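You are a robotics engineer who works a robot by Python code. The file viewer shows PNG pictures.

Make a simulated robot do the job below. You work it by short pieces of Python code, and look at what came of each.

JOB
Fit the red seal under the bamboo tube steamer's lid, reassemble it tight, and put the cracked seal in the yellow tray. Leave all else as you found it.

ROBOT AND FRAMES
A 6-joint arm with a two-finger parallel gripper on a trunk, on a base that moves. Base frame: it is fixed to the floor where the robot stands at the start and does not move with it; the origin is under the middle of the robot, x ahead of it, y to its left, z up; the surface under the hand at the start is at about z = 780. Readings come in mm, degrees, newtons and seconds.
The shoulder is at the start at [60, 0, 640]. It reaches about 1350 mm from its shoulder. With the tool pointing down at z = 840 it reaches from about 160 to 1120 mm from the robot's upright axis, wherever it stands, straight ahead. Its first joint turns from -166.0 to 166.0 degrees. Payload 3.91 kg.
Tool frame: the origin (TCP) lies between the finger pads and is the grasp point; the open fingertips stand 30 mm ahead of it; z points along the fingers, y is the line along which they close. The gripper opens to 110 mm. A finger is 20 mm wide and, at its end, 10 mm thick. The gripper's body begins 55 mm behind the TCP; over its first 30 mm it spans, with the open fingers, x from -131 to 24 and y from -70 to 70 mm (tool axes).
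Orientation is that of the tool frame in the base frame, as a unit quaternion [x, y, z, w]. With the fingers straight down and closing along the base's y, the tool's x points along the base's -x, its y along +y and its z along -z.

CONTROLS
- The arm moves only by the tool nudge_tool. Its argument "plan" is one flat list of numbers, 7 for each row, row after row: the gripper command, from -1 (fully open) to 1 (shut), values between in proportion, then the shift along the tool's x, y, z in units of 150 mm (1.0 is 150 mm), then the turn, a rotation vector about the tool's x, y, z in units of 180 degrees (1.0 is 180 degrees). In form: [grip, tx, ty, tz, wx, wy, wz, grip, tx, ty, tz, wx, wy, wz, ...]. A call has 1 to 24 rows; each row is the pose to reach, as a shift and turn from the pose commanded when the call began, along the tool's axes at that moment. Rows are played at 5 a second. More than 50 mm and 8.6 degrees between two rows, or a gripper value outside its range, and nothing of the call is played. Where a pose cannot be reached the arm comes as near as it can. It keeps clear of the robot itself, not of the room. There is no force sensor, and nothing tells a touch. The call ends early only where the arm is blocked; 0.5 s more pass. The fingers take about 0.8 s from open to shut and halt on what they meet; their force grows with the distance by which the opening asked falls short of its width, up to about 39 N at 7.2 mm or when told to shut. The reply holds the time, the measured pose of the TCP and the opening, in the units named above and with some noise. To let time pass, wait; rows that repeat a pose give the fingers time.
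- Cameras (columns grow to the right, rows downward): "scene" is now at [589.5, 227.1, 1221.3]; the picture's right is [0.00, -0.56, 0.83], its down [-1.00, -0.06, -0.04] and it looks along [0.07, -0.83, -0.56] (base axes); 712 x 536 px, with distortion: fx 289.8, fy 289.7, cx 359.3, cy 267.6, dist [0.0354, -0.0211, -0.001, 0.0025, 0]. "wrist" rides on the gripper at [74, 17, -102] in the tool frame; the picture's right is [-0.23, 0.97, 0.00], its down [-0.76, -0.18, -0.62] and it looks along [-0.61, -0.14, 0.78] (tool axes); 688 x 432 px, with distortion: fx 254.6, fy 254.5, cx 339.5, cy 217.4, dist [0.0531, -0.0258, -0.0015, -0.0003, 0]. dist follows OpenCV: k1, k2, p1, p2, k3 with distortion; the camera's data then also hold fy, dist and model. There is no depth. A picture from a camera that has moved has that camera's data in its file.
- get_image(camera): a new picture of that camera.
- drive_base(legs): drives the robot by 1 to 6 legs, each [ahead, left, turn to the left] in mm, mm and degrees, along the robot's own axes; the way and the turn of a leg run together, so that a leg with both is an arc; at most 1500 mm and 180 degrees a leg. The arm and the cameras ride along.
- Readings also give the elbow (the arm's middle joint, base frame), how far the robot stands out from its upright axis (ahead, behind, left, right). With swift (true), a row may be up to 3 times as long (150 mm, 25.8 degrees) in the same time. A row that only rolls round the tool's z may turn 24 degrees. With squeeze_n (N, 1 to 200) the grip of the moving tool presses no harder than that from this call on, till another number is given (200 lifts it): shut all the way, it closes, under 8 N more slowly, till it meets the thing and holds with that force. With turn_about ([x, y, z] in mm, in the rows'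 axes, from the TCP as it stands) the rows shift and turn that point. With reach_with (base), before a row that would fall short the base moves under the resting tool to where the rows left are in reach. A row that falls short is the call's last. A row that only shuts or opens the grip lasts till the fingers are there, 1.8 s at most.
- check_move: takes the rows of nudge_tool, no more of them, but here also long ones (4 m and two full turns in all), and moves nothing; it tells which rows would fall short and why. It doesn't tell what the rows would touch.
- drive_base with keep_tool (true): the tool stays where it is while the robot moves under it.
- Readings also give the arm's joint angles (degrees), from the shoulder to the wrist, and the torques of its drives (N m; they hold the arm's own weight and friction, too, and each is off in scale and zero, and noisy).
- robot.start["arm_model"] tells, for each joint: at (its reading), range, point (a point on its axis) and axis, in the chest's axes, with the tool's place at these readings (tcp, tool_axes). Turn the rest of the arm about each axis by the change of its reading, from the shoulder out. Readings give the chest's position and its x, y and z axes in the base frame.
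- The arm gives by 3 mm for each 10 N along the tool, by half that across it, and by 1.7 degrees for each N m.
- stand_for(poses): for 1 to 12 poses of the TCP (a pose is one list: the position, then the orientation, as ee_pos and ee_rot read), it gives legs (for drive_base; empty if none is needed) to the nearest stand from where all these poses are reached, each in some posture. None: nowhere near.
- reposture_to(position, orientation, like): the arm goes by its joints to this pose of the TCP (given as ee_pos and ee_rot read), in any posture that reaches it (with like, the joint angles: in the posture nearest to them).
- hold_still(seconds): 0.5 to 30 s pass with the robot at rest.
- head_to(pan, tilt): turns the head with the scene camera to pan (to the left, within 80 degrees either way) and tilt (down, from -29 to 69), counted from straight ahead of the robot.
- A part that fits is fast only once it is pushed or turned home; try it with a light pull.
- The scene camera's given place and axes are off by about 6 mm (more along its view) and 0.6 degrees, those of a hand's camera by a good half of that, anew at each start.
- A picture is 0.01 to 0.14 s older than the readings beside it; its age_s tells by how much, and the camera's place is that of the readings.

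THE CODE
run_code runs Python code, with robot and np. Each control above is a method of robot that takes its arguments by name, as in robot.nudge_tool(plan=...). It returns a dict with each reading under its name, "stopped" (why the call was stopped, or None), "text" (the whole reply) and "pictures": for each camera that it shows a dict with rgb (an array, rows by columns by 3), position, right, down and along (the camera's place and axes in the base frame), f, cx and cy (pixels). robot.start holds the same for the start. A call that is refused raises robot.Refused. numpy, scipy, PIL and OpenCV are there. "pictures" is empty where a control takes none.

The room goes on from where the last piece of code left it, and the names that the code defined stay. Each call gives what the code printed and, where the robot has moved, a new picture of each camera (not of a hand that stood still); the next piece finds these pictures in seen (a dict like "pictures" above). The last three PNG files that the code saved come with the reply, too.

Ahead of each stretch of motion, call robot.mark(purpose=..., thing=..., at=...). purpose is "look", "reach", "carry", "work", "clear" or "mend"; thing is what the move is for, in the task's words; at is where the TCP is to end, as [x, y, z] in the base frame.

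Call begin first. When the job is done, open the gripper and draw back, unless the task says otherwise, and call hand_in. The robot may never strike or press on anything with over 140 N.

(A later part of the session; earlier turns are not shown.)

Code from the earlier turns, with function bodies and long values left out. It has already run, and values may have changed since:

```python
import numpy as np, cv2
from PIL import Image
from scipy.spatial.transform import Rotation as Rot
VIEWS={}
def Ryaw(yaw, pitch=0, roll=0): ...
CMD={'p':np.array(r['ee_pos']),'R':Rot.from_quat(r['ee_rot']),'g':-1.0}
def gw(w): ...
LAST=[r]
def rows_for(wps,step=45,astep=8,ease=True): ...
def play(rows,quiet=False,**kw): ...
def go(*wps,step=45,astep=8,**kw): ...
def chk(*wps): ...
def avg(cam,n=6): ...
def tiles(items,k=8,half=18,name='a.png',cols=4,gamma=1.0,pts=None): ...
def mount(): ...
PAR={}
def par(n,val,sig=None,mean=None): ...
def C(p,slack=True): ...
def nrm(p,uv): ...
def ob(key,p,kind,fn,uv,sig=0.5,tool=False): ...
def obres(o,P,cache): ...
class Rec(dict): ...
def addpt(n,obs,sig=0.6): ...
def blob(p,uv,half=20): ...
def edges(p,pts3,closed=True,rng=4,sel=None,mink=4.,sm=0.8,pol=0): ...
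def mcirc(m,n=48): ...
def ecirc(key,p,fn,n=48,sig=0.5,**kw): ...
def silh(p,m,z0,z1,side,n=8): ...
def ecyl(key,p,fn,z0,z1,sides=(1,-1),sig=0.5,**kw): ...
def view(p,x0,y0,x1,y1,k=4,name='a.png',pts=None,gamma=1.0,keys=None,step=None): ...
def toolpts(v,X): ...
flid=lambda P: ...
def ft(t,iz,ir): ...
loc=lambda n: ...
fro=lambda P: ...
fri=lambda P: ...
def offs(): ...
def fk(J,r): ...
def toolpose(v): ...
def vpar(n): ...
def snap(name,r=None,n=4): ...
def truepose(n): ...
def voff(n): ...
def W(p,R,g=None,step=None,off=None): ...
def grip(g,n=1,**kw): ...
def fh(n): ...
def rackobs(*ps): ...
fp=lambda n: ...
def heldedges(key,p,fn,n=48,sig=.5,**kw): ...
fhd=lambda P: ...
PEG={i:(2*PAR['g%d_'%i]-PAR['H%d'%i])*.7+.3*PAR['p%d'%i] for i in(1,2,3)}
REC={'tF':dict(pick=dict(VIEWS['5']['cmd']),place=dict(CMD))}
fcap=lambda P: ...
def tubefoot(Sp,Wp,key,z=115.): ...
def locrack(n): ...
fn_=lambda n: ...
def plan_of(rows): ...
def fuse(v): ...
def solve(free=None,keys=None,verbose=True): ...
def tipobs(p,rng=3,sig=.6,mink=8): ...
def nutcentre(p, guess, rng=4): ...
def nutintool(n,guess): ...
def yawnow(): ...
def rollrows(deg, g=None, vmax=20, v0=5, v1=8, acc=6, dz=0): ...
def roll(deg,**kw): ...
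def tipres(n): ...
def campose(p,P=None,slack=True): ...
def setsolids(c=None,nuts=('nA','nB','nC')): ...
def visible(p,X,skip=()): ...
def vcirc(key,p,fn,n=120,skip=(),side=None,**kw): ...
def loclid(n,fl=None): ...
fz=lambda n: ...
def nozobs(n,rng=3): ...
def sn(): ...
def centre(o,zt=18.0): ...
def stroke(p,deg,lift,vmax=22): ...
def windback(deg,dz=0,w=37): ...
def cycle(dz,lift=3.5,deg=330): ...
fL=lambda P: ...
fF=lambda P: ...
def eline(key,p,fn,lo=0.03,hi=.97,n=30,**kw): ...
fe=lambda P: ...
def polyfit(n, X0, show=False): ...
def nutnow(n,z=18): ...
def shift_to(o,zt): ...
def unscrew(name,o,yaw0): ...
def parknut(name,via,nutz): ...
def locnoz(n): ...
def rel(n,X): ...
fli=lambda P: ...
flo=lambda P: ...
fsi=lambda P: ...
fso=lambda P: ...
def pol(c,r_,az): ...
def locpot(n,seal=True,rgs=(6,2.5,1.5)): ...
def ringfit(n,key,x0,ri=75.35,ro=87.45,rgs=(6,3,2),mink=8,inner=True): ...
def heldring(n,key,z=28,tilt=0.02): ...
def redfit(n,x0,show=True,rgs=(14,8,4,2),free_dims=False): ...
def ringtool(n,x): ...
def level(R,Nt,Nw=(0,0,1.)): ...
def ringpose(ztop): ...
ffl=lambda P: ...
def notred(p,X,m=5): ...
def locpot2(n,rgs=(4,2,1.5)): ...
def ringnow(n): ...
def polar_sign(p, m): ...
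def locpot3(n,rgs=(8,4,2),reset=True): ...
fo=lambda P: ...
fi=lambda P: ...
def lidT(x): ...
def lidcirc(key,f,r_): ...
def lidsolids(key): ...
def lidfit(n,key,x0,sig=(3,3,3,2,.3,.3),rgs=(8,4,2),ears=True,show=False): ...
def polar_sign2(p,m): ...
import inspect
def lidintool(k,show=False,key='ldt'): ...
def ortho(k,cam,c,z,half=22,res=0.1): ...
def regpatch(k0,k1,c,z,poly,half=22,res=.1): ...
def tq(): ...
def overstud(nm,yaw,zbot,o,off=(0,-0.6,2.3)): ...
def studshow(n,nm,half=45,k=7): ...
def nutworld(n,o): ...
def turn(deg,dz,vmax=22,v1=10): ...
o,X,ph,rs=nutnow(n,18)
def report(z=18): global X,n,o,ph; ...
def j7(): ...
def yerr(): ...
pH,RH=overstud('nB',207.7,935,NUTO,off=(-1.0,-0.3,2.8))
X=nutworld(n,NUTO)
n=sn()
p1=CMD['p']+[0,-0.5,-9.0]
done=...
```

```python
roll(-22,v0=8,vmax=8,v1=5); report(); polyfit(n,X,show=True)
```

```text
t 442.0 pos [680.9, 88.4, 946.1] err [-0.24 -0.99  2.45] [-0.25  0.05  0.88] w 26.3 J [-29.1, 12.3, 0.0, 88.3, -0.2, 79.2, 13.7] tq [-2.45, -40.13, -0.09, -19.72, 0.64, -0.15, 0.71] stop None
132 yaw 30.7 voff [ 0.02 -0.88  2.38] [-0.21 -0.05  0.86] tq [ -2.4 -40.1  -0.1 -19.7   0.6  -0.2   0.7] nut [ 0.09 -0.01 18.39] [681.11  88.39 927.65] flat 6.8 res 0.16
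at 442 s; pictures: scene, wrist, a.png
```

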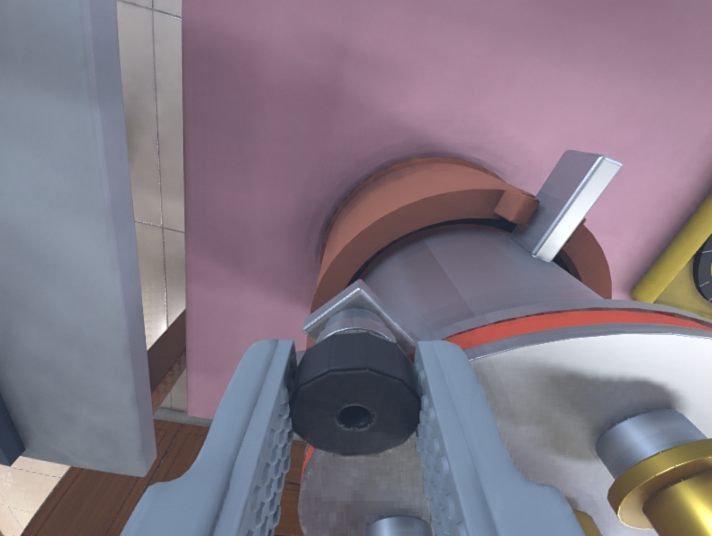

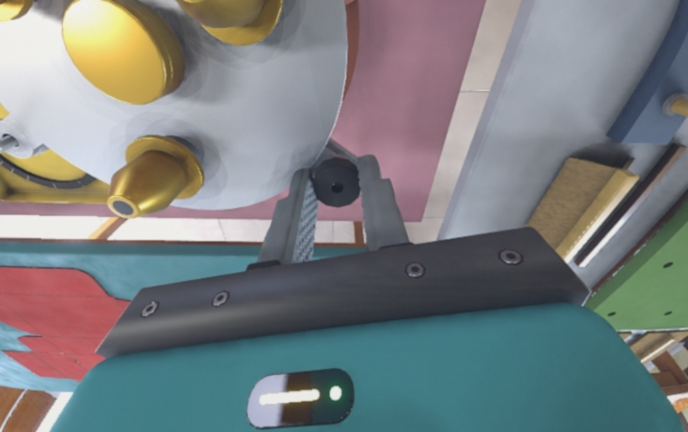

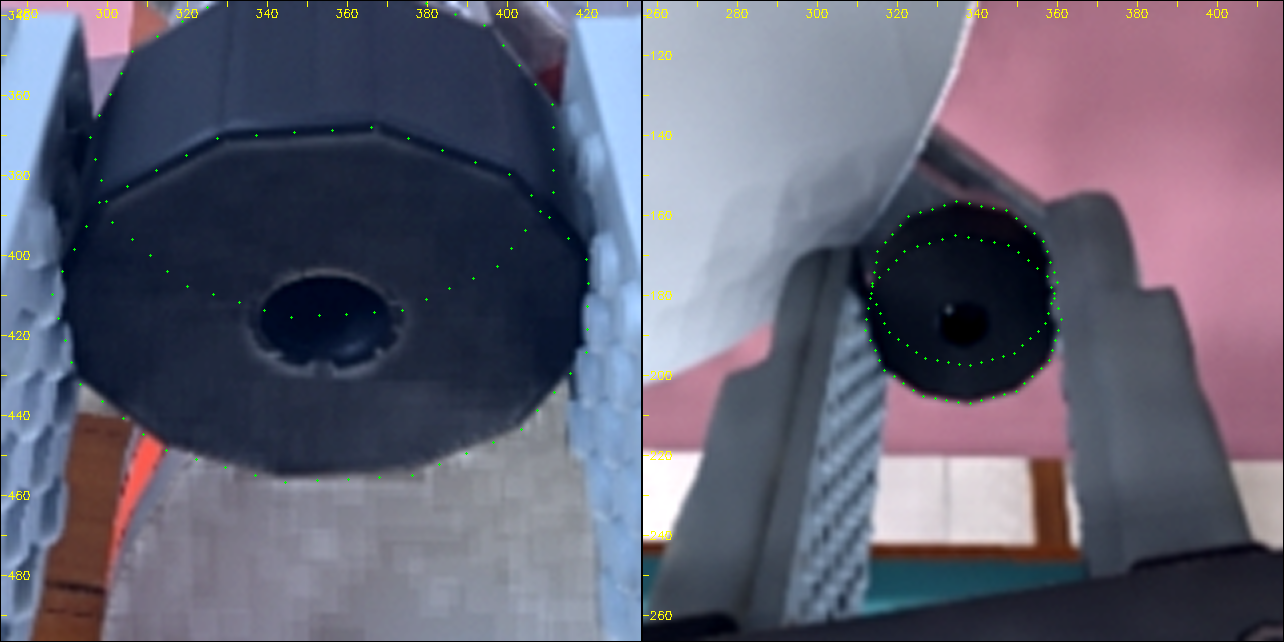

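```python
REC['nB']['tight']=(X.copy(),ph)
print([k for k in VIEWS['30']])
for k in VIEWS:
    v=VIEWS[k]
    if 'cmd' not in v: continue
    c=v['cmd']; x=-c['R'].apply([1,0,0])
    for nm in('nA','nB','nC'):
        if np.hypot(*(c['p'][:2]-PAR[nm][:2]))<6 and c['p'][2]<975 and k.isdigit() and int(k)<70:
            try:
                t,R=truepose(k); oo,XX,pp,rr=polyfit(k,np.r_[PAR[nm][:2],min(t[2]-18,934) if t[2]<953 else 928])
            except Exception as e: XX=pp=rr=None
            print(k,nm,'yaw %.1f'%np.degrees(np.arctan2(x[1],x[0])),'w',round(v['width'],1),'z',round(t[2],1),'yerr %.2f'%voff(k)[1][2],XX,pp and round(pp,1),rr and round(rr,2))
```

```text
['pos', 'rot', 'width', 'head', 'base', 'cmd', 'J', 'scene', 'wrist', 'T']
19 nC yaw -132.1 w 44.7 z 972.8 yerr -0.13 [719.52 -87.81 928.33] 27.7 0.24
20 nC yaw -121.5 w 40.3 z 944.4 yerr 0.06 [719.19 -88.37 927.74] 28.1 0.21
21 nC yaw -121.5 w 26.1 z 945.0 yerr 0.05 [718.82 -88.22 927.64] 28.2 0.27
22 nC yaw -31.5 w 26.1 z 945.3 yerr -0.10 [719.73 -88.49 927.81] 27.2 0.23
23 nC yaw 58.5 w 26.1 z 945.5 yerr 0.26 [718.61 -87.73 928.06] 28.1 0.19
24 nC yaw 103.5 w 26.1 z 946.4 yerr 0.21 [718.71 -87.46 928.95] 12.9 0.18
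25 nC yaw -160.5 w 26.1 z 946.1 yerr 0.14 [718.99 -87.94 928.63] 18.1 0.29
26 nC yaw -160.5 w 26.1 z 946.1 yerr 0.19 [719.   -87.94 928.67] 18.1 0.28
27 nC yaw -130.5 w 37.1 z 949.5 yerr 0.02 [719.46 -88.02 930.77] 19.5 0.14
28 nC yaw -160.5 w 26.0 z 949.7 yerr 0.32 [719.07 -87.84 929.58] 19.1 0.35
29 nC yaw -160.5 w 26.0 z 949.9 yerr 0.27 [718.93 -88.02 929.75] 19.1 0.37
30 nC yaw -130.5 w 37.2 z 948.8 yerr -0.16 [718.41 -88.34 929.44] 17.9 0.27
31 nC yaw -160.5 w 26.0 z 949.7 yerr 0.03 [719.03 -87.87 930.65] 19.2 0.41
32 nC yaw -130.5 w 37.3 z 948.4 yerr 0.04 [718.8  -88.27 929.59] 18.2 0.29
33 nC yaw -160.5 w 26.3 z 950.1 yerr 0.09 [719.12 -87.78 931.47] 19.1 0.25
34 nC yaw -130.5 w 37.3 z 948.6 yerr -0.00 [718.91 -87.28 930.74] 19.4 0.26
35 nC yaw -160.5 w 26.2 z 954.1 yerr 0.26 [718.58 -87.86 928.65] 9.3 0.45
36 nC yaw -160.5 w 26.2 z 975.0 yerr 0.01 [719.83 -88.77 927.25] 27.7 0.29
40 nB yaw -112.0 w 43.1 z 973.1 yerr 0.19 [680.12  87.25 928.28] 27.9 0.22
41 nB yaw -122.2 w 39.2 z 945.0 yerr 0.08 [679.84  88.32 927.42] 26.6 0.32
42 nB yaw -152.2 w 26.1 z 946.5 yerr -0.09 [680.23  87.47 928.7 ] 27.5 0.36
43 nB yaw -122.2 w 37.0 z 945.8 yerr -0.10 [680.42  89.   928.4 ] 27.4 0.28
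44 nB yaw -152.2 w 26.3 z 946.6 yerr -0.13 [680.43  87.34 929.76] 27.4 0.32
45 nB yaw -122.2 w 37.3 z 945.3 yerr 0.05 [680.19  87.23 928.07] 25.7 0.3
46 nB yaw -152.2 w 26.2 z 947.1 yerr 0.05 [680.32  87.42 930.52] 27.5 0.26
47 nB yaw -122.2 w 37.2 z 946.4 yerr -0.08 [679.69  88.28 929.84] 26.7 0.37
48 nB yaw -152.2 w 26.0 z 948.3 yerr 0.11 [680.05  87.41 931.6 ] 27.5 0.25
49 nB yaw -122.2 w 37.1 z 948.1 yerr -0.12 [679.77  88.28 930.95] 27.8 0.29
50 nB yaw -152.2 w 25.7 z 952.3 yerr 0.14 [681.32  87.73 934.64] 28.1 0.17
53 nA yaw -118.0 w 44.1 z 968.6 yerr -0.08 [547.84 -33.6  928.03] 27.4 0.18
54 nA yaw -122.5 w 38.5 z 947.1 yerr 0.12 [547.6  -33.45 927.41] 27.1 0.2
55 nA yaw -152.5 w 26.3 z 948.8 yerr 0.11 [547.98 -34.45 929.18] 27.0 0.25
56 nA yaw -122.5 w 37.2 z 946.6 yerr -0.18 [548.18 -33.25 928.6 ] 27.0 0.21
57 nA yaw -152.5 w 25.8 z 947.9 yerr 0.15 [547.96 -34.62 930.19] 27.6 0.33
58 nA yaw -122.5 w 36.8 z 946.0 yerr -0.18 [548.1  -34.31 927.94] 28.1 0.16
59 nA yaw -152.5 w 26.0 z 948.3 yerr 0.06 [547.77 -34.54 931.05] 27.7 0.33
60 nA yaw -122.5 w 36.8 z 947.1 yerr -0.22 [548.24 -33.55 930.43] 27.2 0.25
61 nA yaw -152.5 w 26.0 z 950.3 yerr -0.00 [547.56 -35.2  931.95] 27.8 0.34
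62 nA yaw -122.5 w 37.0 z 948.2 yerr -0.05 [547.49 -34.3  930.69] 27.5 0.19
63 nA yaw -152.5 w 26.2 z 954.8 yerr 0.28 [547.98 -33.22 926.1 ] 21.5 0.81
at 442 s; pictures: none, as the robot has not moved
```

```python
robot.mark(purpose='clear',thing='lid nut',at=[680.5,87.4,995])
p0=CMD['p'].copy(); R0=CMD['R']
play([(p0,R0,gw(40))])
tp=np.r_[REC['nC']['tablepos'][:2],0]+[-0.2,1.0,0]; R130=Ryaw(130)
robot.mark(purpose='reach',thing='lid nut',at=[tp[0],tp[1],732])
wps=[(p0+[0,0,30],R0,gw(42),30),([668,55,1008],Ryaw(42),gw(42)),([600,-110,1012],Ryaw(80),gw(42)),([552,-252,950],Ryaw(116),gw(42)),([tp[0],tp[1],830],R130,gw(42)),([tp[0],tp[1],760],R130,gw(42),35),([tp[0],tp[1],731],R130,gw(42),14)]
chk(*wps); go(*wps)
report(19)
```

```text
t 442.5 pos [680.0, 88.1, 947.0] err [-1.14 -1.29  3.35] [-0.25  0.05  0.26] w 40.5 J [-29.1, 12.2, 0.0, 88.3, -0.2, 79.3, 14.2] tq [-0.7, -38.31, -0.38, -19.94, -0.23, -0.23, 0.09] stop None
20 every row is in reach
t 447.7 pos [547.6, -268.5, 731.7] err [1.33 0.19 0.7 ] [ 0.1  -0.05 -0.31] w 42.0 J [-6.1, -10.1, 0.0, 137.3, 0.3, 52.7, -107.8] tq [-1.53, -13.31, -0.28, -16.12, -0.07, -0.06, 0.1] stop None
133 yaw 130.0 voff [1.43 0.55 0.71] [ 0.22  0.03 -0.27] tq [ -1.5 -13.3  -0.3 -16.1  -0.1  -0.1   0.1] nut [-0.05  1.71 17.32] [ 546.34 -269.13  714.39] flat 9.9 res 0.35
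at 448 s; pictures: scene, wrist
```

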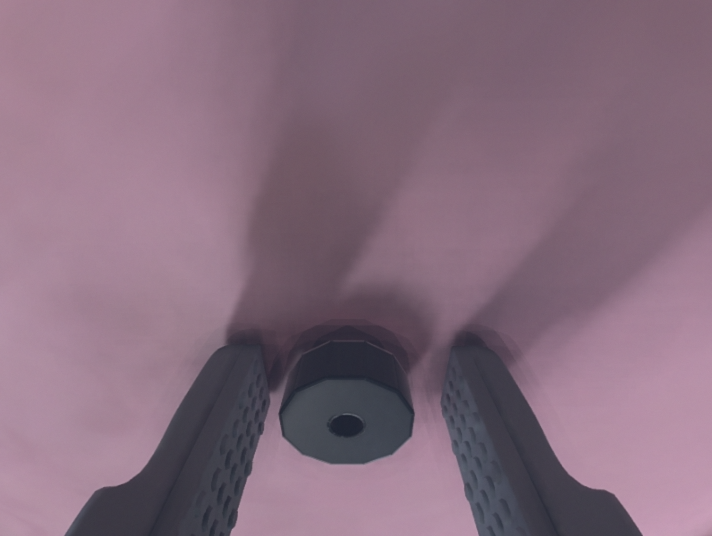

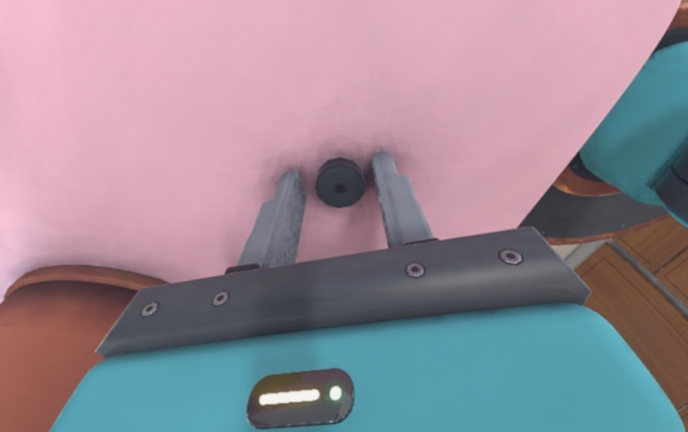

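```python
p=centre(o*[1,.85,1],18.0)
play([(p,R130,gw(34)),(p,R130,1.0),(p,R130,1.0)])
report(18); NUTO=o.copy()
assert abs(LAST[0]['width']-26.3)<0.8 and np.hypot(*NUTO[:2])<2
pH,RH=overstud('nC',199.5,935,NUTO,off=(-0.7,-0.8,2.8))
robot.mark(purpose='carry',thing='lid nut',at=[719.5,-87.8,950])
p0=CMD['p']
wps=[(p0+[0,0,25],R130,1.0,25),(p0+[14,10,140],Ryaw(146),1.0),([630,-190,980],Ryaw(172),1.0),([708,-100,995],Ryaw(194),1.0),(pH,RH,1.0,25)]
chk(*wps)
go(*wps)
report(18); studshow(n,'nC')
```

```text
t 448.6 pos [545.3, -268.7, 733.1] err [0.18 0.89 1.42] [ 0.2   0.16 -0.31] w 26.1 J [-6.2, -10.4, 0.0, 137.4, 0.3, 53.0, -107.6] tq [-1.05, -12.55, -0.08, -16.62, -0.17, -0.16, 0.08] stop None
134 yaw 130.0 voff [-0.05  1.82  1.17] [ 0.23  0.19 -0.22] tq [ -1.  -12.6  -0.1 -16.6  -0.2  -0.2   0.1] nut [ 0.94  0.07 17.78] [ 545.57 -268.46  715.06] flat 9.7 res 0.49
13 every row is in reach
t 451.8 pos [718.1, -90.1, 967.7] err [-1.2  -2.94  2.52] [-0.   -0.    0.06] w 26.1 J [-15.3, 4.3, 0.0, 96.0, 0.0, 79.7, -168.1] tq [-1.16, -29.82, 0.06, -19.54, -0.28, -0.06, 0.13] stop None
135 yaw -160.5 voff [-1.53 -2.49  2.68] [-0.01  0.1  -0.01] tq [ -1.2 -29.8   0.1 -19.5  -0.3  -0.1   0.1] nut [ 0.91  0.06 17.87] [718.62 -89.41 950.  ] flat 19.4 res 0.14
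at 452 s; pictures: scene, wrist, a.png
```

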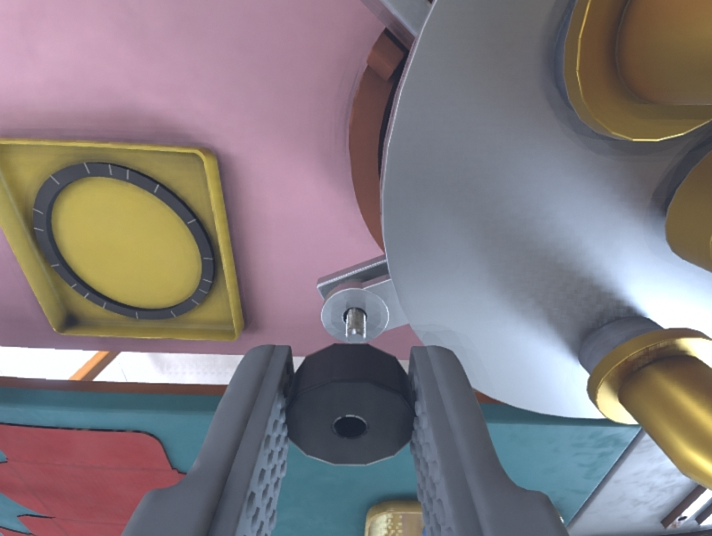

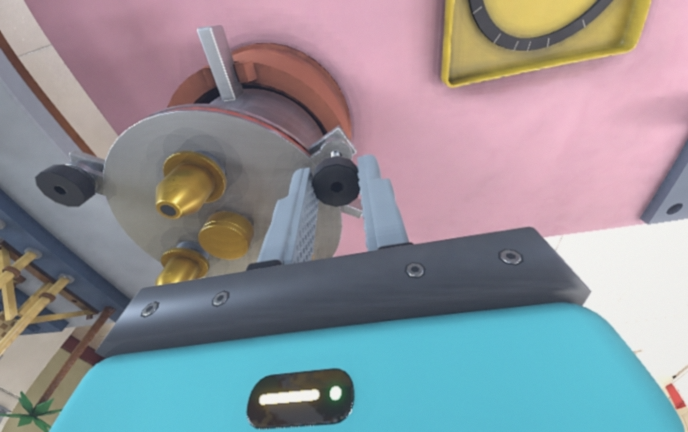

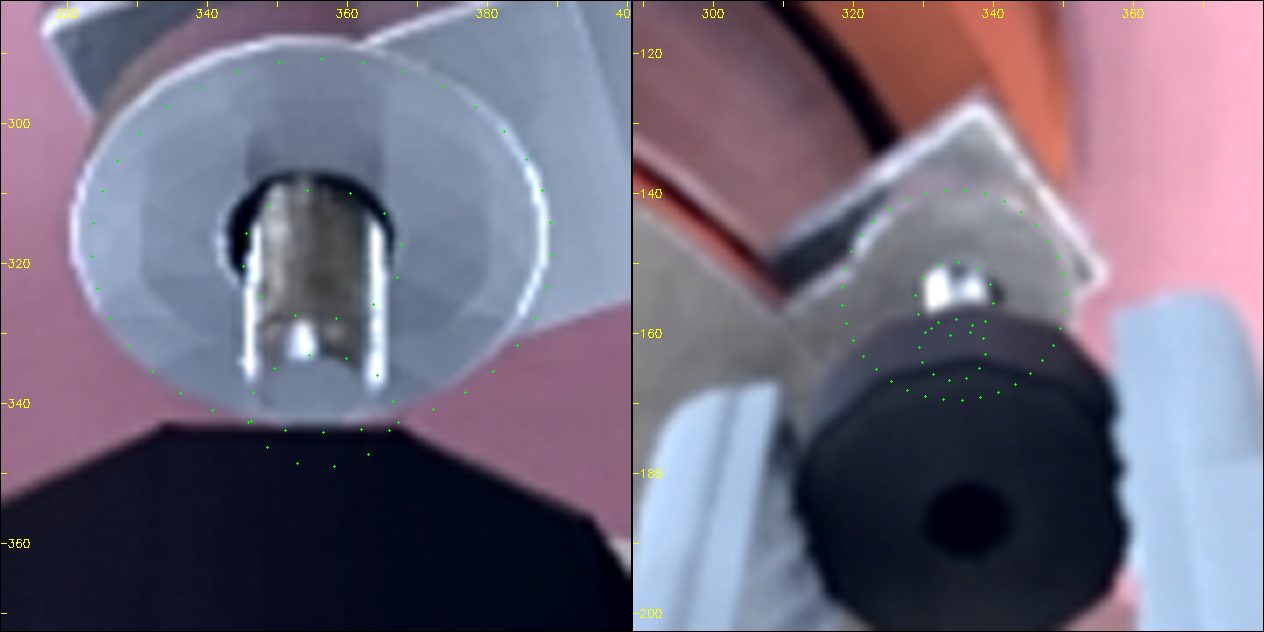

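```python
NUTO=(NUTO+o)/2; X=nutworld(n,NUTO); TG=PAR['nC'][:2]+[-.4,-.2]
d=np.r_[TG-X[:2],924.5+15.2-X[2]]; print(d)
p1=CMD['p']+d+0.55*np.r_[voff(n)[0][:2]-[-.5,-0.5],0]
go((p1+[0,0,4],RH,1.0,8),(p1,RH,1.0,5))
n=sn(); print(n,truepose(n)[0],voff(n),tq()); e=nutworld(n,NUTO)-np.r_[TG,923+15.2]; print(e); studshow(n,'nC',half=60,k=5)
```

```text
[  0.47   1.49 -10.34]
t 452.7 pos [718.1, -87.2, 955.8] err [-1.1  -0.44  0.95] [-0.   -0.   -0.05] w 26.1 J [-15.5, 4.5, 0.0, 97.0, 0.0, 78.5, -167.8] tq [-1.86, -30.21, -0.14, -19.2, -0.21, -0.15, 0.12] stop None
136 [717.28 -87.01 955.93] (array([-1.93, -0.25,  1.08]), array([-0.02,  0.1 , -0.06])) [ -1.9 -30.2  -0.1 -19.2  -0.2  -0.2   0.1]
[-0.96  1.14 -0.1 ]
at 453 s; pictures: scene, wrist, a.png
```

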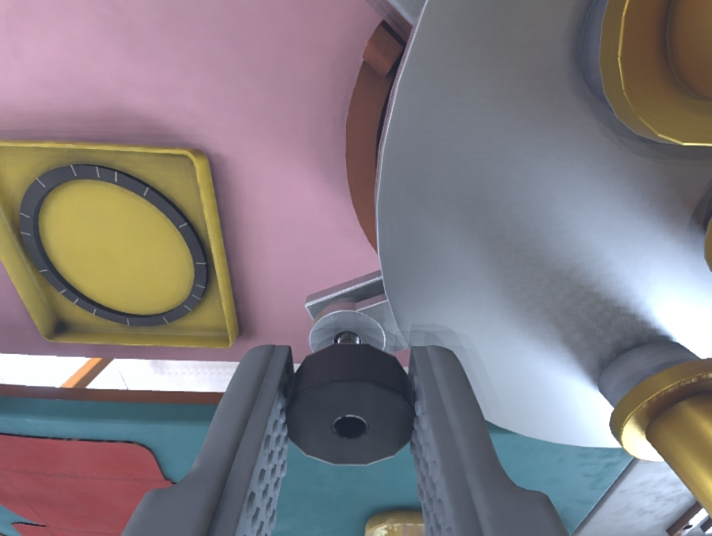

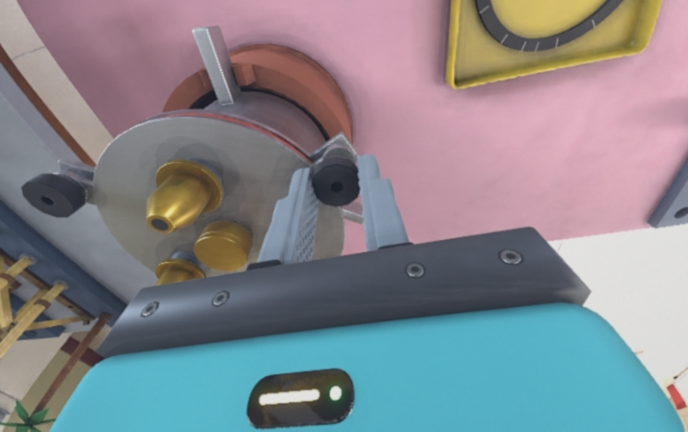

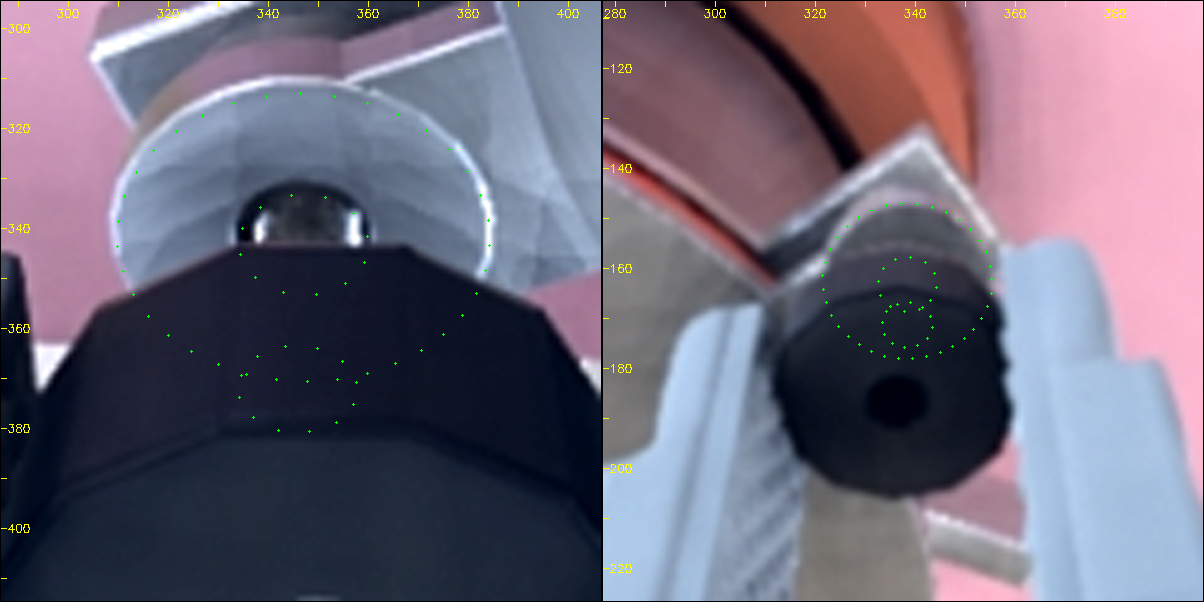

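```python
p1=CMD['p']+[0.6,-0.9,-0.3]
go((p1,RH,1.0,3),(p1+[0,0,-9.0],RH,1.0,3))
report(18)
if X[2]<933.2:
    robot.mark(purpose='work',thing='lid nut',at=[719.5,-87.8,946])
    turn(-330,-0.8); report(18)
```

```text
t 453.9 pos [719.4, -88.5, 949.3] err [-0.4  -0.84  3.75] [-0.11 -0.02 -0.05] w 26.1 J [-15.4, 4.7, 0.0, 97.5, -0.1, 77.8, -167.9] tq [-1.27, -27.97, -0.21, -16.59, -0.22, 0.69, 0.02] stop None
137 yaw -160.5 voff [-1.05 -0.17  3.61] [-0.09  0.09 -0.07] tq [ -1.3 -28.   -0.2 -16.6  -0.2   0.7   0. ] nut [ 0.91  0.07 17.83] [719.61 -87.62 931.32] flat 19.2 res 0.28
t 458.2 pos [718.4, -87.5, 946.0] err [-1.4   0.16  1.25] [ 0.1  -0.21  0.19] w 26.1 J [-15.4, 4.6, 0.0, 97.7, -0.1, 77.4, 162.0] tq [-3.41, -28.78, -0.43, -17.0, 0.21, -0.24, -0.07] stop None
138 yaw -130.5 voff [-1.58 -0.45  2.29] [ 0.02 -0.15  0.11] tq [ -3.4 -28.8  -0.4 -17.    0.2  -0.2  -0.1] nut [ 1.06 -0.01 17.8 ] [718.96 -87.29 929.23] flat 19.6 res 0.19
at 458 s; pictures: scene, wrist
```

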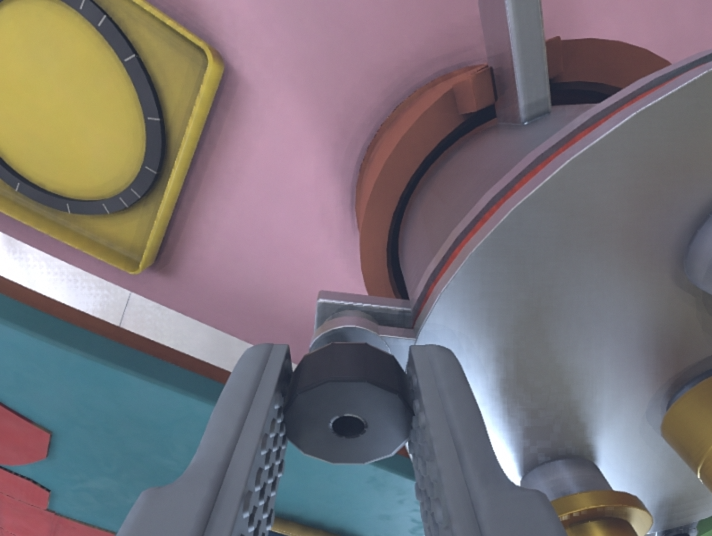

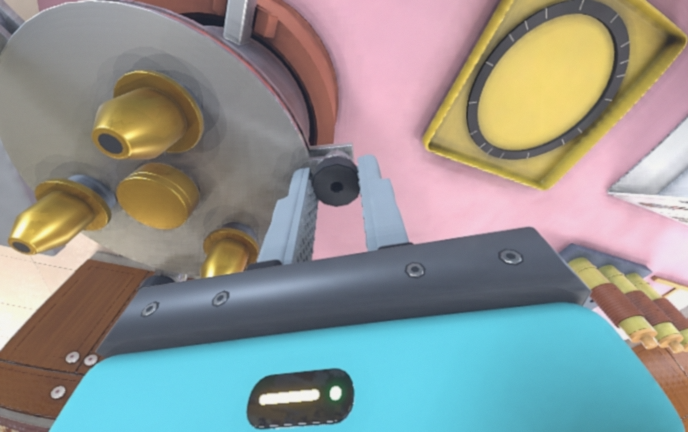

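```python
for i in range(3):
    windback(330,dz=0.8 if i==0 else 0); report()
    assert np.hypot(*o[:2])<3 and 16<o[2]<21
    stroke(centre(o*[.7,.7,1],18.2),-330,-0.8,vmax=22); print('J7',j7(),'yerr',yerr())
    if abs(j7())>0.3: break
report()
```

```text
t 462.8 pos [718.1, -87.1, 945.5] err [-1.7   0.56 -0.05] [ 0.09  0.13 -0.05] w 37.2 J [-15.4, 4.6, 0.0, 97.7, 0.2, 77.4, -168.0] tq [-1.19, -30.73, -0.34, -19.17, -0.28, -0.1, 0.11] stop None
139 yaw -160.5 voff [-1.56  0.23  1.6 ] [ 0.17  0.1  -0.06] tq [ -1.2 -30.7  -0.3 -19.2  -0.3  -0.1   0.1] nut [ 0.98  0.21 17.44] [719.2  -87.26 929.71] flat 19.4 res 0.27
t 467.6 pos [719.0, -88.5, 947.4] err [-1.5  -0.92  1.89] [0.01 0.26 0.04] w 25.9 J [-15.3, 4.7, 0.0, 97.7, 0.1, 77.5, 161.9] tq [-1.36, -33.2, -0.28, -22.53, -0.5, -0.24, -0.11] stop None
J7 -0.11 yerr 0.04227774559086025
t 471.7 pos [720.0, -88.7, 947.2] err [-0.5  -1.12  1.69] [ 0.21  0.15 -0.05] w 37.1 J [-15.2, 4.7, 0.0, 97.5, 0.2, 77.7, -168.2] tq [-1.66, -30.25, -0.22, -19.21, -0.3, -0.06, 0.12] stop None
140 yaw -160.5 voff [-0.96 -0.62  2.41] [0.14 0.23 0.01] tq [ -1.7 -30.2  -0.2 -19.2  -0.3  -0.1   0.1] nut [ 0.34 -0.41 18.9 ] [719.64 -87.65 929.02] flat 19.5 res 0.22
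t 476.8 pos [719.7, -88.4, 946.9] err [-0.93 -1.17  2.89] [ 0.05 -0.1   0.15] w 26.4 J [-15.3, 4.8, 0.0, 97.6, 0.0, 77.4, 161.8] tq [-0.61, -28.56, -0.12, -17.39, -0.26, -0.1, -0.02] stop None
J7 -0.02 yerr 0.1462806970592147
t 480.9 pos [720.0, -88.2, 946.7] err [-0.63 -0.97  2.69] [-0.13  0.09  0.2 ] w 36.9 J [-15.3, 4.7, 0.0, 97.8, 0.0, 77.4, -168.3] tq [-1.59, -30.51, -0.46, -19.6, -0.28, -0.05, 0.08] stop None
141 yaw -160.5 voff [-1.25 -0.66  2.02] [-0.03  0.12  0.2 ] tq [ -1.6 -30.5  -0.5 -19.6  -0.3  -0.    0.1] nut [ 0.42  0.01 17.31] [719.73 -87.76 928.72] flat 19.4 res 0.25
t 486.2 pos [720.7, -87.3, 945.6] err [-0.2  -0.17  1.5 ] [ 0.    0.   -0.06] w 26.3 J [-15.4, 4.8, 0.0, 97.7, -0.1, 77.4, 162.1] tq [-1.37, -32.76, -0.1, -19.95, -0.31, 0.18, 0.06] stop None
J7 0.06 yerr -0.06181230243305681
142 yaw -130.5 voff [-0.76 -0.15  1.72] [-0.06  0.04 -0.1 ] tq [ -1.4 -32.8  -0.1 -20.   -0.3   0.2   0.1] nut [ 0.53  0.03 18.19] [720.5  -86.92 927.64] flat 18.1 res 0.26
at 486 s; pictures: scene, wrist
```

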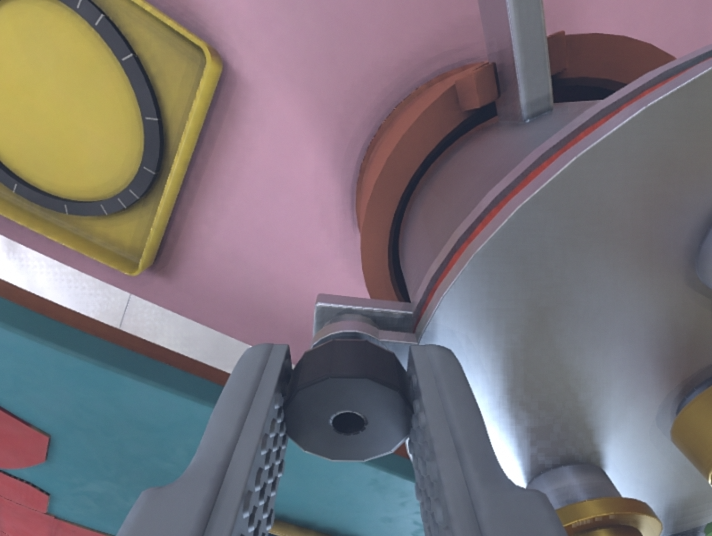

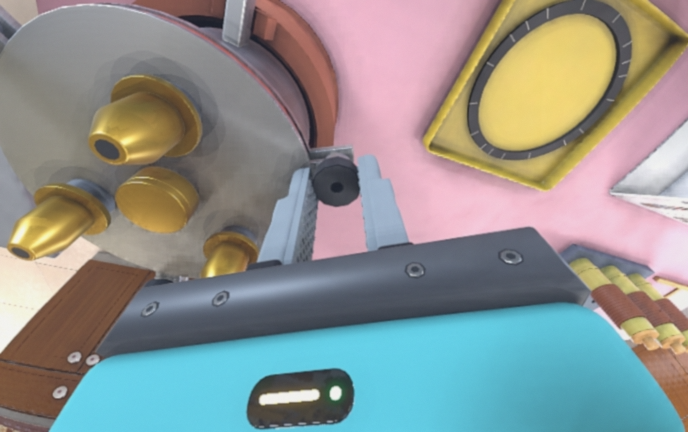

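```python
windback(330,dz=0.5); report()
p=centre(o*[.7,.7,1],18.0); R=CMD['R']
angs=[4,14,30,48,66,84,102,120,136,149,159,167,173,178]
play([(p,R,gw(32)),(p,R,1.0)]+[(p,R*Rot.from_euler('z',a,degrees=True),1.0) for a in angs])
report(); polyfit(n,X,show=True)
```

```text
t 490.4 pos [719.7, -86.3, 945.8] err [-1.2   0.83  1.2 ] [-0.11 -0.02 -0.05] w 36.9 J [-15.4, 4.7, 0.0, 97.6, -0.2, 77.5, -168.0] tq [-1.48, -30.65, -0.37, -19.43, -0.31, -0.03, 0.09] stop None
143 yaw -160.5 voff [-1.33  0.03  1.91] [-0.13  0.02 -0.03] tq [ -1.5 -30.6  -0.4 -19.4  -0.3  -0.    0.1] nut [ 1.04 -0.1  19.39] [720.51 -86.71 927.12] flat 19.1 res 0.25
t 494.3 pos [720.1, -87.9, 946.2] err [-1.47 -1.07  2.99] [0.11 0.02 0.87] w 26.1 J [-15.3, 4.8, 0.0, 97.6, 0.0, 77.3, 9.0] tq [-2.54, -30.11, -0.43, -19.21, 0.28, -0.14, 0.63] stop None
144 yaw 21.5 voff [-0.96 -0.95  3.31] [ 0.06 -0.06  0.93] tq [ -2.5 -30.1  -0.4 -19.2   0.3  -0.1   0.6] nut [ 1.37 -0.01 19.43] [719.37 -88.28 927.1 ] flat 27.2 res 0.17
at 494 s; pictures: scene, wrist, a.png
```

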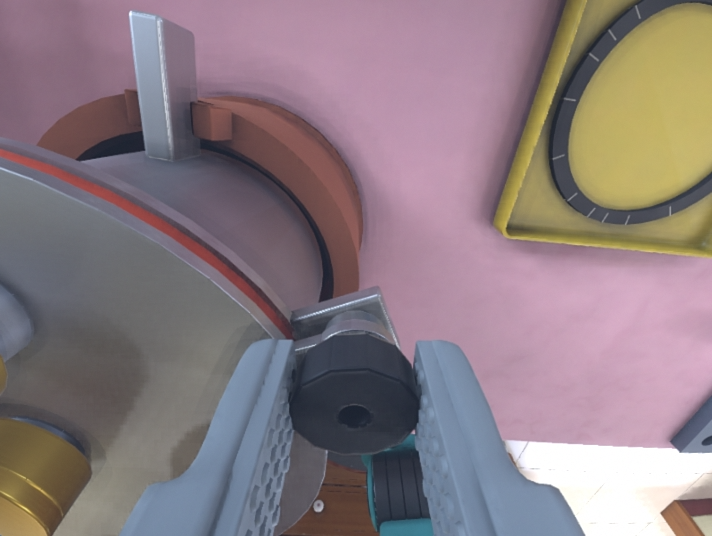

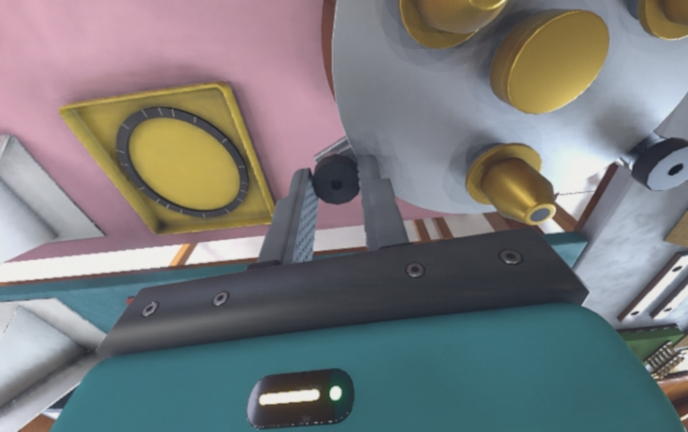

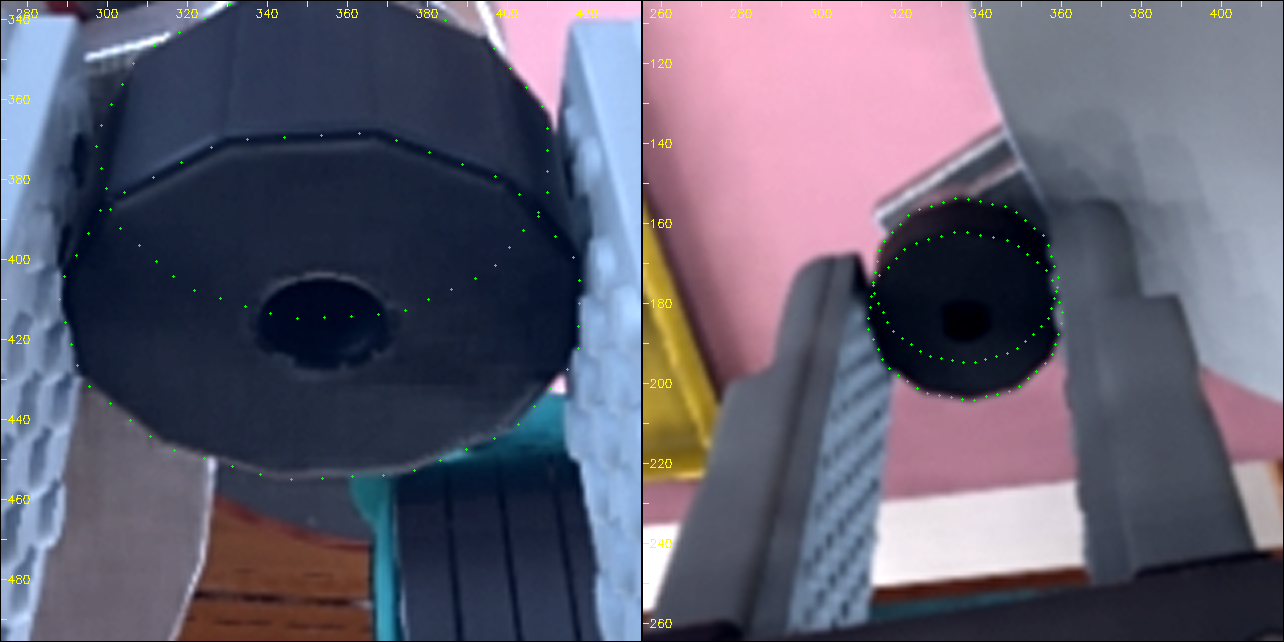

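```python
REC['nC']['tight']=(X.copy(),ph)
robot.mark(purpose='clear',thing='lid nut',at=[719.5,-87.8,985])
play([(CMD['p'],CMD['R'],gw(40))]); report()
for k in('tF','tR','tL'):
    print(k,{a:(b if not isinstance(b,dict) else {c:(np.round(d,2) if not isinstance(d,Rot) else 'R') for c,d in b.items()}) for a,b in REC[k].items()})
print(PEG,{k:PAR[k] for k in PAR if not(k[0] in 'vh' and k[1:] in VIEWS)})
for k in VIEWS:
    v=VIEWS[k]
    if k.isdigit() and int(k)<20 and 'cmd' in v: print(k,np.round(truepose(k)[0],1),v['width'])
```

```text
t 494.9 pos [720.7, -87.2, 947.5] err [-0.87 -0.37  4.29] [ 0.    0.   -0.07] w 40.2 J [-15.4, 4.8, 0.0, 97.6, 0.0, 77.4, 10.0] tq [-0.88, -30.83, -0.17, -19.53, -0.21, -0.25, 0.08] stop None
145 yaw 21.5 voff [-0.49 -0.09  3.52] [-0.03 -0.03 -0.03] tq [ -0.9 -30.8  -0.2 -19.5  -0.2  -0.2   0.1] nut [ 1.35 -0.79 19.09] [720.12 -88.16 927.64] flat 26.9 res 0.20
tF {'pick': {'p': array([ 701.1 ,   -0.5 , 1040.31]), 'R': 'R', 'g': np.float64(1.0)}, 'place': {'p': array([ 787.44, -768.59,  831.38]), 'R': 'R', 'g': np.float64(1.0)}}
tR {'pick': {'p': array([ 633.49,  -59.78, 1040.34]), 'R': 'R', 'g': np.float64(1.0)}, 'place': {'p': array([ 766.02, -700.69,  831.35]), 'R': 'R', 'g': np.float64(1.0)}}
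tL {'pick': {'p': array([ 613.1 ,   27.36, 1039.7 ]), 'R': 'R', 'g': np.float64(1.0)}, 'place': {'p': array([ 747.71, -633.59,  831.23]), 'R': 'R', 'g': np.float64(1.0)}}
{1: array([ 745.65, -635.15]), 2: array([ 766.69, -702.01]), 3: array([ 787.6 , -768.52])} {'scene': array([ 1.01,  0.  , 14.54,  0.63,  0.68, -0.38]), 'wrist': array([ 1.31,  0.92, -0.45, -0.16,  0.11, -0.07]), 'tip': array([10.31, 29.38]), 'rackz': array([717.46]), 'Hr': array([12.18,  7.31]), 'H1': array([ 593.66, -682.74]), 'H2': array([ 614.67, -749.28]), 'H3': array([ 635.62, -815.76]), 'g1_': array([ 669.66, -658.76]), 'g2_': array([ 690.66, -725.31]), 'g3_': array([ 711.68, -791.82]), 'rkNR': array([ 615.72, -853.02]), 'rkFR': array([ 825.14, -787.01]), 'rkFL': array([ 765.78, -597.02]), 'rkNL': array([ 556.22, -663.02]), 'tabNR': array([  680.33, -1111.32,   700.09]), 'nA': array([548.21, -34.04, 927.91]), 'nB': array([680.49,  87.34, 927.45]), 'brass': array([649.02, -11.45, 931.59]), 'tLtop': array([ 614.97,   25.41, 1086.55]), 'tRtop': array([ 634.06,  -60.32, 1087.54]), 'lid': array([649.34, -11.47, 912.42,  88.78]), 'tL': array([614.41,  26.62]), 'tR': array([633.82, -60.98]), 'tF': array([699.93,  -0.35]), 'tz': array([ 922.73,  990.47, 1051.27, 1073.3 , 1087.75]), 'tr': array([15.91, 20.32, 16.93,  7.26]), 'pz': array([732.34,  10.76]), 'p1': array([ 746.13, -634.55]), 'p2': array([ 767.15, -701.54]), 'p3': array([ 787.59, -767.8 ]), 'ring': array([ 804.1 , -951.94,  712.74]), 'ringr': array([87.81, 75.07]), 'nC': array([719.51, -87.71, 928.09]), 'held': array([ -0.06,   0.47, 114.13,  16.87]), 'cap': array([649.42, -11.57, 932.9 ,  17.81]), 'f12': array([ -1.69,  -0.34, 115.44,  16.73]), 'zF': array([700.14,  -0.46, 960.14]), 'zR': array([633.68, -61.15, 960.88]), 'f16': array([  0.68,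   0.25, 115.  ,  16.5 ]), 'nr': array([13.61]), 'hd34': array([0., 0., 0., 0., 0., 0.]), 'hd28': array([ 0.12, -0.13,  0.76,  0.09, -0.12, -0.02]), 'hdw': array([-0.8 , -0.02,  0.12,  0.05]), 'zr': array([4.48]), 'zL': array([613.77,  26.88, 960.77]), 'tabz': array([699.32]), 'tl': array([36.89, 49.1 ]), 'tf': array([310.18, 346.82]), 'trayNL': array([ 735.58, -220.51,  719.9 ]), 'trayFL': array([ 936.97, -165.96,  711.62]), 'trayNR': array([ 794.69, -412.62,  730.52]), 'trayFR': array([ 995.99, -362.55,  715.54]), 'earC': array([719.4, -87.8, 913. ,  10.5]), 'pot': array([649.42, -11.7 ]), 'lip': array([906.65,  71.5 ,  73.6 ]), 'seal': array([649.64, -11.38, 908.14,  75.36,  87.44]), 'ck1': array([647.71, -90.  , 908.41]), 'ck2': array([609.09, -78.73, 908.29]), 'rg1': array([650.75, -11.88, 913.1 ,   0.  ,   0.04]), 'rg2': array([651.01, -13.35, 949.09,   0.01,   0.07]), 'rg3': array([ 864.96, -292.89,  709.39,   -0.  ,   -0.  ]), 'rr': array([ 802.84, -952.07,  715.19,   -0.  ,    0.  ]), 'rr2': array([ 802.47, -953.71,  746.39,   -0.01,    0.04]), 'flg': array([902.3,  88.8]), 'rs': array([648.98, -11.29, 908.22,  -0.  ,  -0.  ]), 'lidA': array([ 644.8 , -432.65,  703.3 ,    0.16,    0.23,   -0.11]), 'lidB': array([ 645.48, -433.54,  703.13,    0.05,    0.16,   -0.03]), 'lidC': array([ 645.63, -432.7 ,  703.06,   -0.24,    0.38,   -0.09]), 'ldt': array([649.98, -11.99, 912.56,   0.02,   0.39,  -0.09])}
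3 [ 649.4 -787.5  953.7] 109.9
4 [ 698.8   -1.2 1137.6] 64.1
5 [ 699.8   -0.8 1042.9] 39.2
6 [ 701.1   -1.4 1053. ] 39.2
7 [ 785.4 -767.1  868.3] 39.2
8 [ 788.1 -768.6  832.9] 39.2
9 [ 784.6 -765.4  929.6] 57.2
10 [ 635.2  -63.4 1128. ] 59.9
11 [ 632.2  -61.4 1043.7] 39.1
12 [ 765.8 -704.4  866.2] 39.1
13 [ 766.3 -701.8  832.6] 39.1
14 [ 616.5   27.6 1126.3] 59.4
15 [ 615.2   27.8 1042.7] 39.2
16 [ 744.4 -634.4  862.1] 39.2
17 [ 746.5 -635.5  833.9] 39.2
18 [ 745.5 -631.2  932.6] 57.1
19 [719.8 -88.3 972.8] 44.7
at 495 s; pictures: scene, wrist
```

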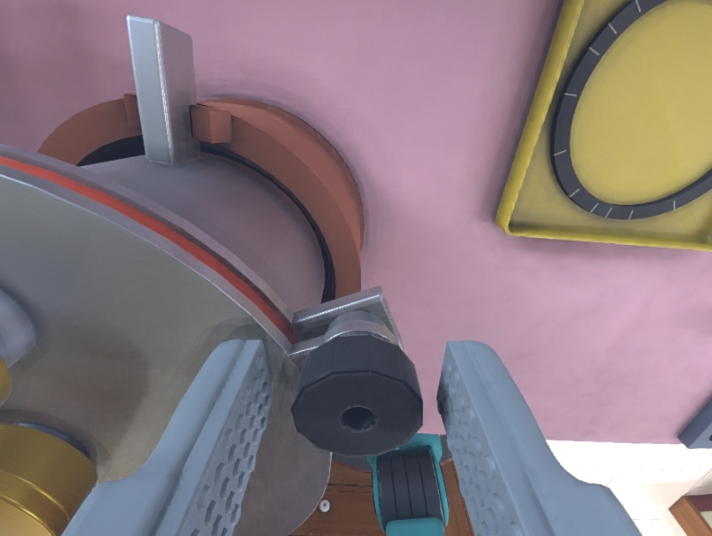

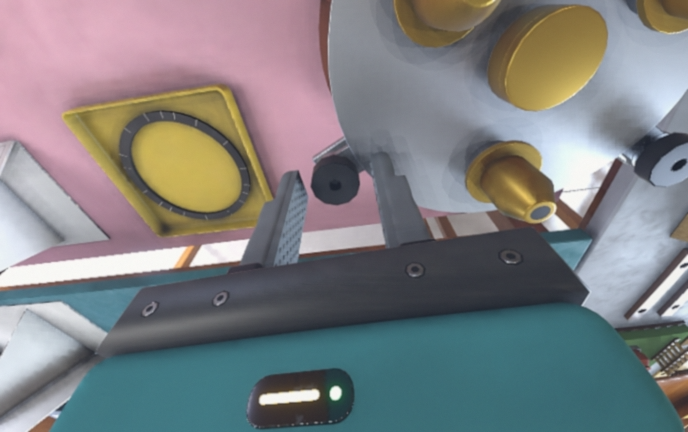

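```python
Image.fromarray(np.vstack([np.hstack([VIEWS[k]['scene']['rgb'],cv2.copyMakeBorder(VIEWS[k]['wrist']['rgb'],0,104,0,0,cv2.BORDER_CONSTANT)]) for k in('18','17')])).save('a.png')
Image.fromarray(np.vstack([np.hstack([VIEWS[k]['scene']['rgb'],cv2.copyMakeBorder(VIEWS[k]['wrist']['rgb'],0,104,0,0,cv2.BORDER_CONSTANT)]) for k in('14','15')])).save('b.png')
Image.fromarray(np.vstack([np.hstack([VIEWS[k]['scene']['rgb'],cv2.copyMakeBorder(VIEWS[k]['wrist']['rgb'],0,104,0,0,cv2.BORDER_CONSTANT)]) for k in('11','5')])).save('c.png')
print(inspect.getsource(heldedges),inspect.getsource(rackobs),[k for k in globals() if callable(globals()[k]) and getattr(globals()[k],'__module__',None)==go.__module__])
```

```text
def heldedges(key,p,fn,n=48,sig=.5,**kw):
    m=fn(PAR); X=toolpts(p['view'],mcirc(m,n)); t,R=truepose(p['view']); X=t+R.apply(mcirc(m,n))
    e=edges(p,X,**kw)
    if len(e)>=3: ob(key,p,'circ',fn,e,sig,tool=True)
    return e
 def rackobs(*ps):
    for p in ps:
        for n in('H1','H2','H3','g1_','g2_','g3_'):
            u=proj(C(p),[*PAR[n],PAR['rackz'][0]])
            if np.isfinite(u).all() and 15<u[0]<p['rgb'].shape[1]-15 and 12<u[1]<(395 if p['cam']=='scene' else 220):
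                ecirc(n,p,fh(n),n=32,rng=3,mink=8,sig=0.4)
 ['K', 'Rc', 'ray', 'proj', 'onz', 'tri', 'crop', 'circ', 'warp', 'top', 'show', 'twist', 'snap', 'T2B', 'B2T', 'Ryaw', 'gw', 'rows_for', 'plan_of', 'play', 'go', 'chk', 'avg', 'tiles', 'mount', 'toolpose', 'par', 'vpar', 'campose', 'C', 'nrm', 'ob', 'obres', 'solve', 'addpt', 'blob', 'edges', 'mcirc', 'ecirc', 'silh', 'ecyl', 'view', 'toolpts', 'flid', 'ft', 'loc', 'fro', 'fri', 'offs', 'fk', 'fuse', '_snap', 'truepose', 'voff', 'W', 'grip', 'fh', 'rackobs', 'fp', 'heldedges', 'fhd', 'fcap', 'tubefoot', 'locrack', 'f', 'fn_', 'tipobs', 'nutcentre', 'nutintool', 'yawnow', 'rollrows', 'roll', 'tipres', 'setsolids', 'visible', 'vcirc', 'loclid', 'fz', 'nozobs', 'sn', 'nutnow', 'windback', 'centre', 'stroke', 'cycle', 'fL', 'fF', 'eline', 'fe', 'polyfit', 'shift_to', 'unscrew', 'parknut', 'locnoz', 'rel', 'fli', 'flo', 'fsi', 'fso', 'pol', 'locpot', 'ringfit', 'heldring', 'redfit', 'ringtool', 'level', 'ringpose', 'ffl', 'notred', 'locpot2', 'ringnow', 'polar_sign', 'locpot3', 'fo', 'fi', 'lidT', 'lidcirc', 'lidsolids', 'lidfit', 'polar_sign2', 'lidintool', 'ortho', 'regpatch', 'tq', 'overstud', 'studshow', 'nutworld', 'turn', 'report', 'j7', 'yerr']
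at 495 s; pictures: a.png, b.png, c.png
```

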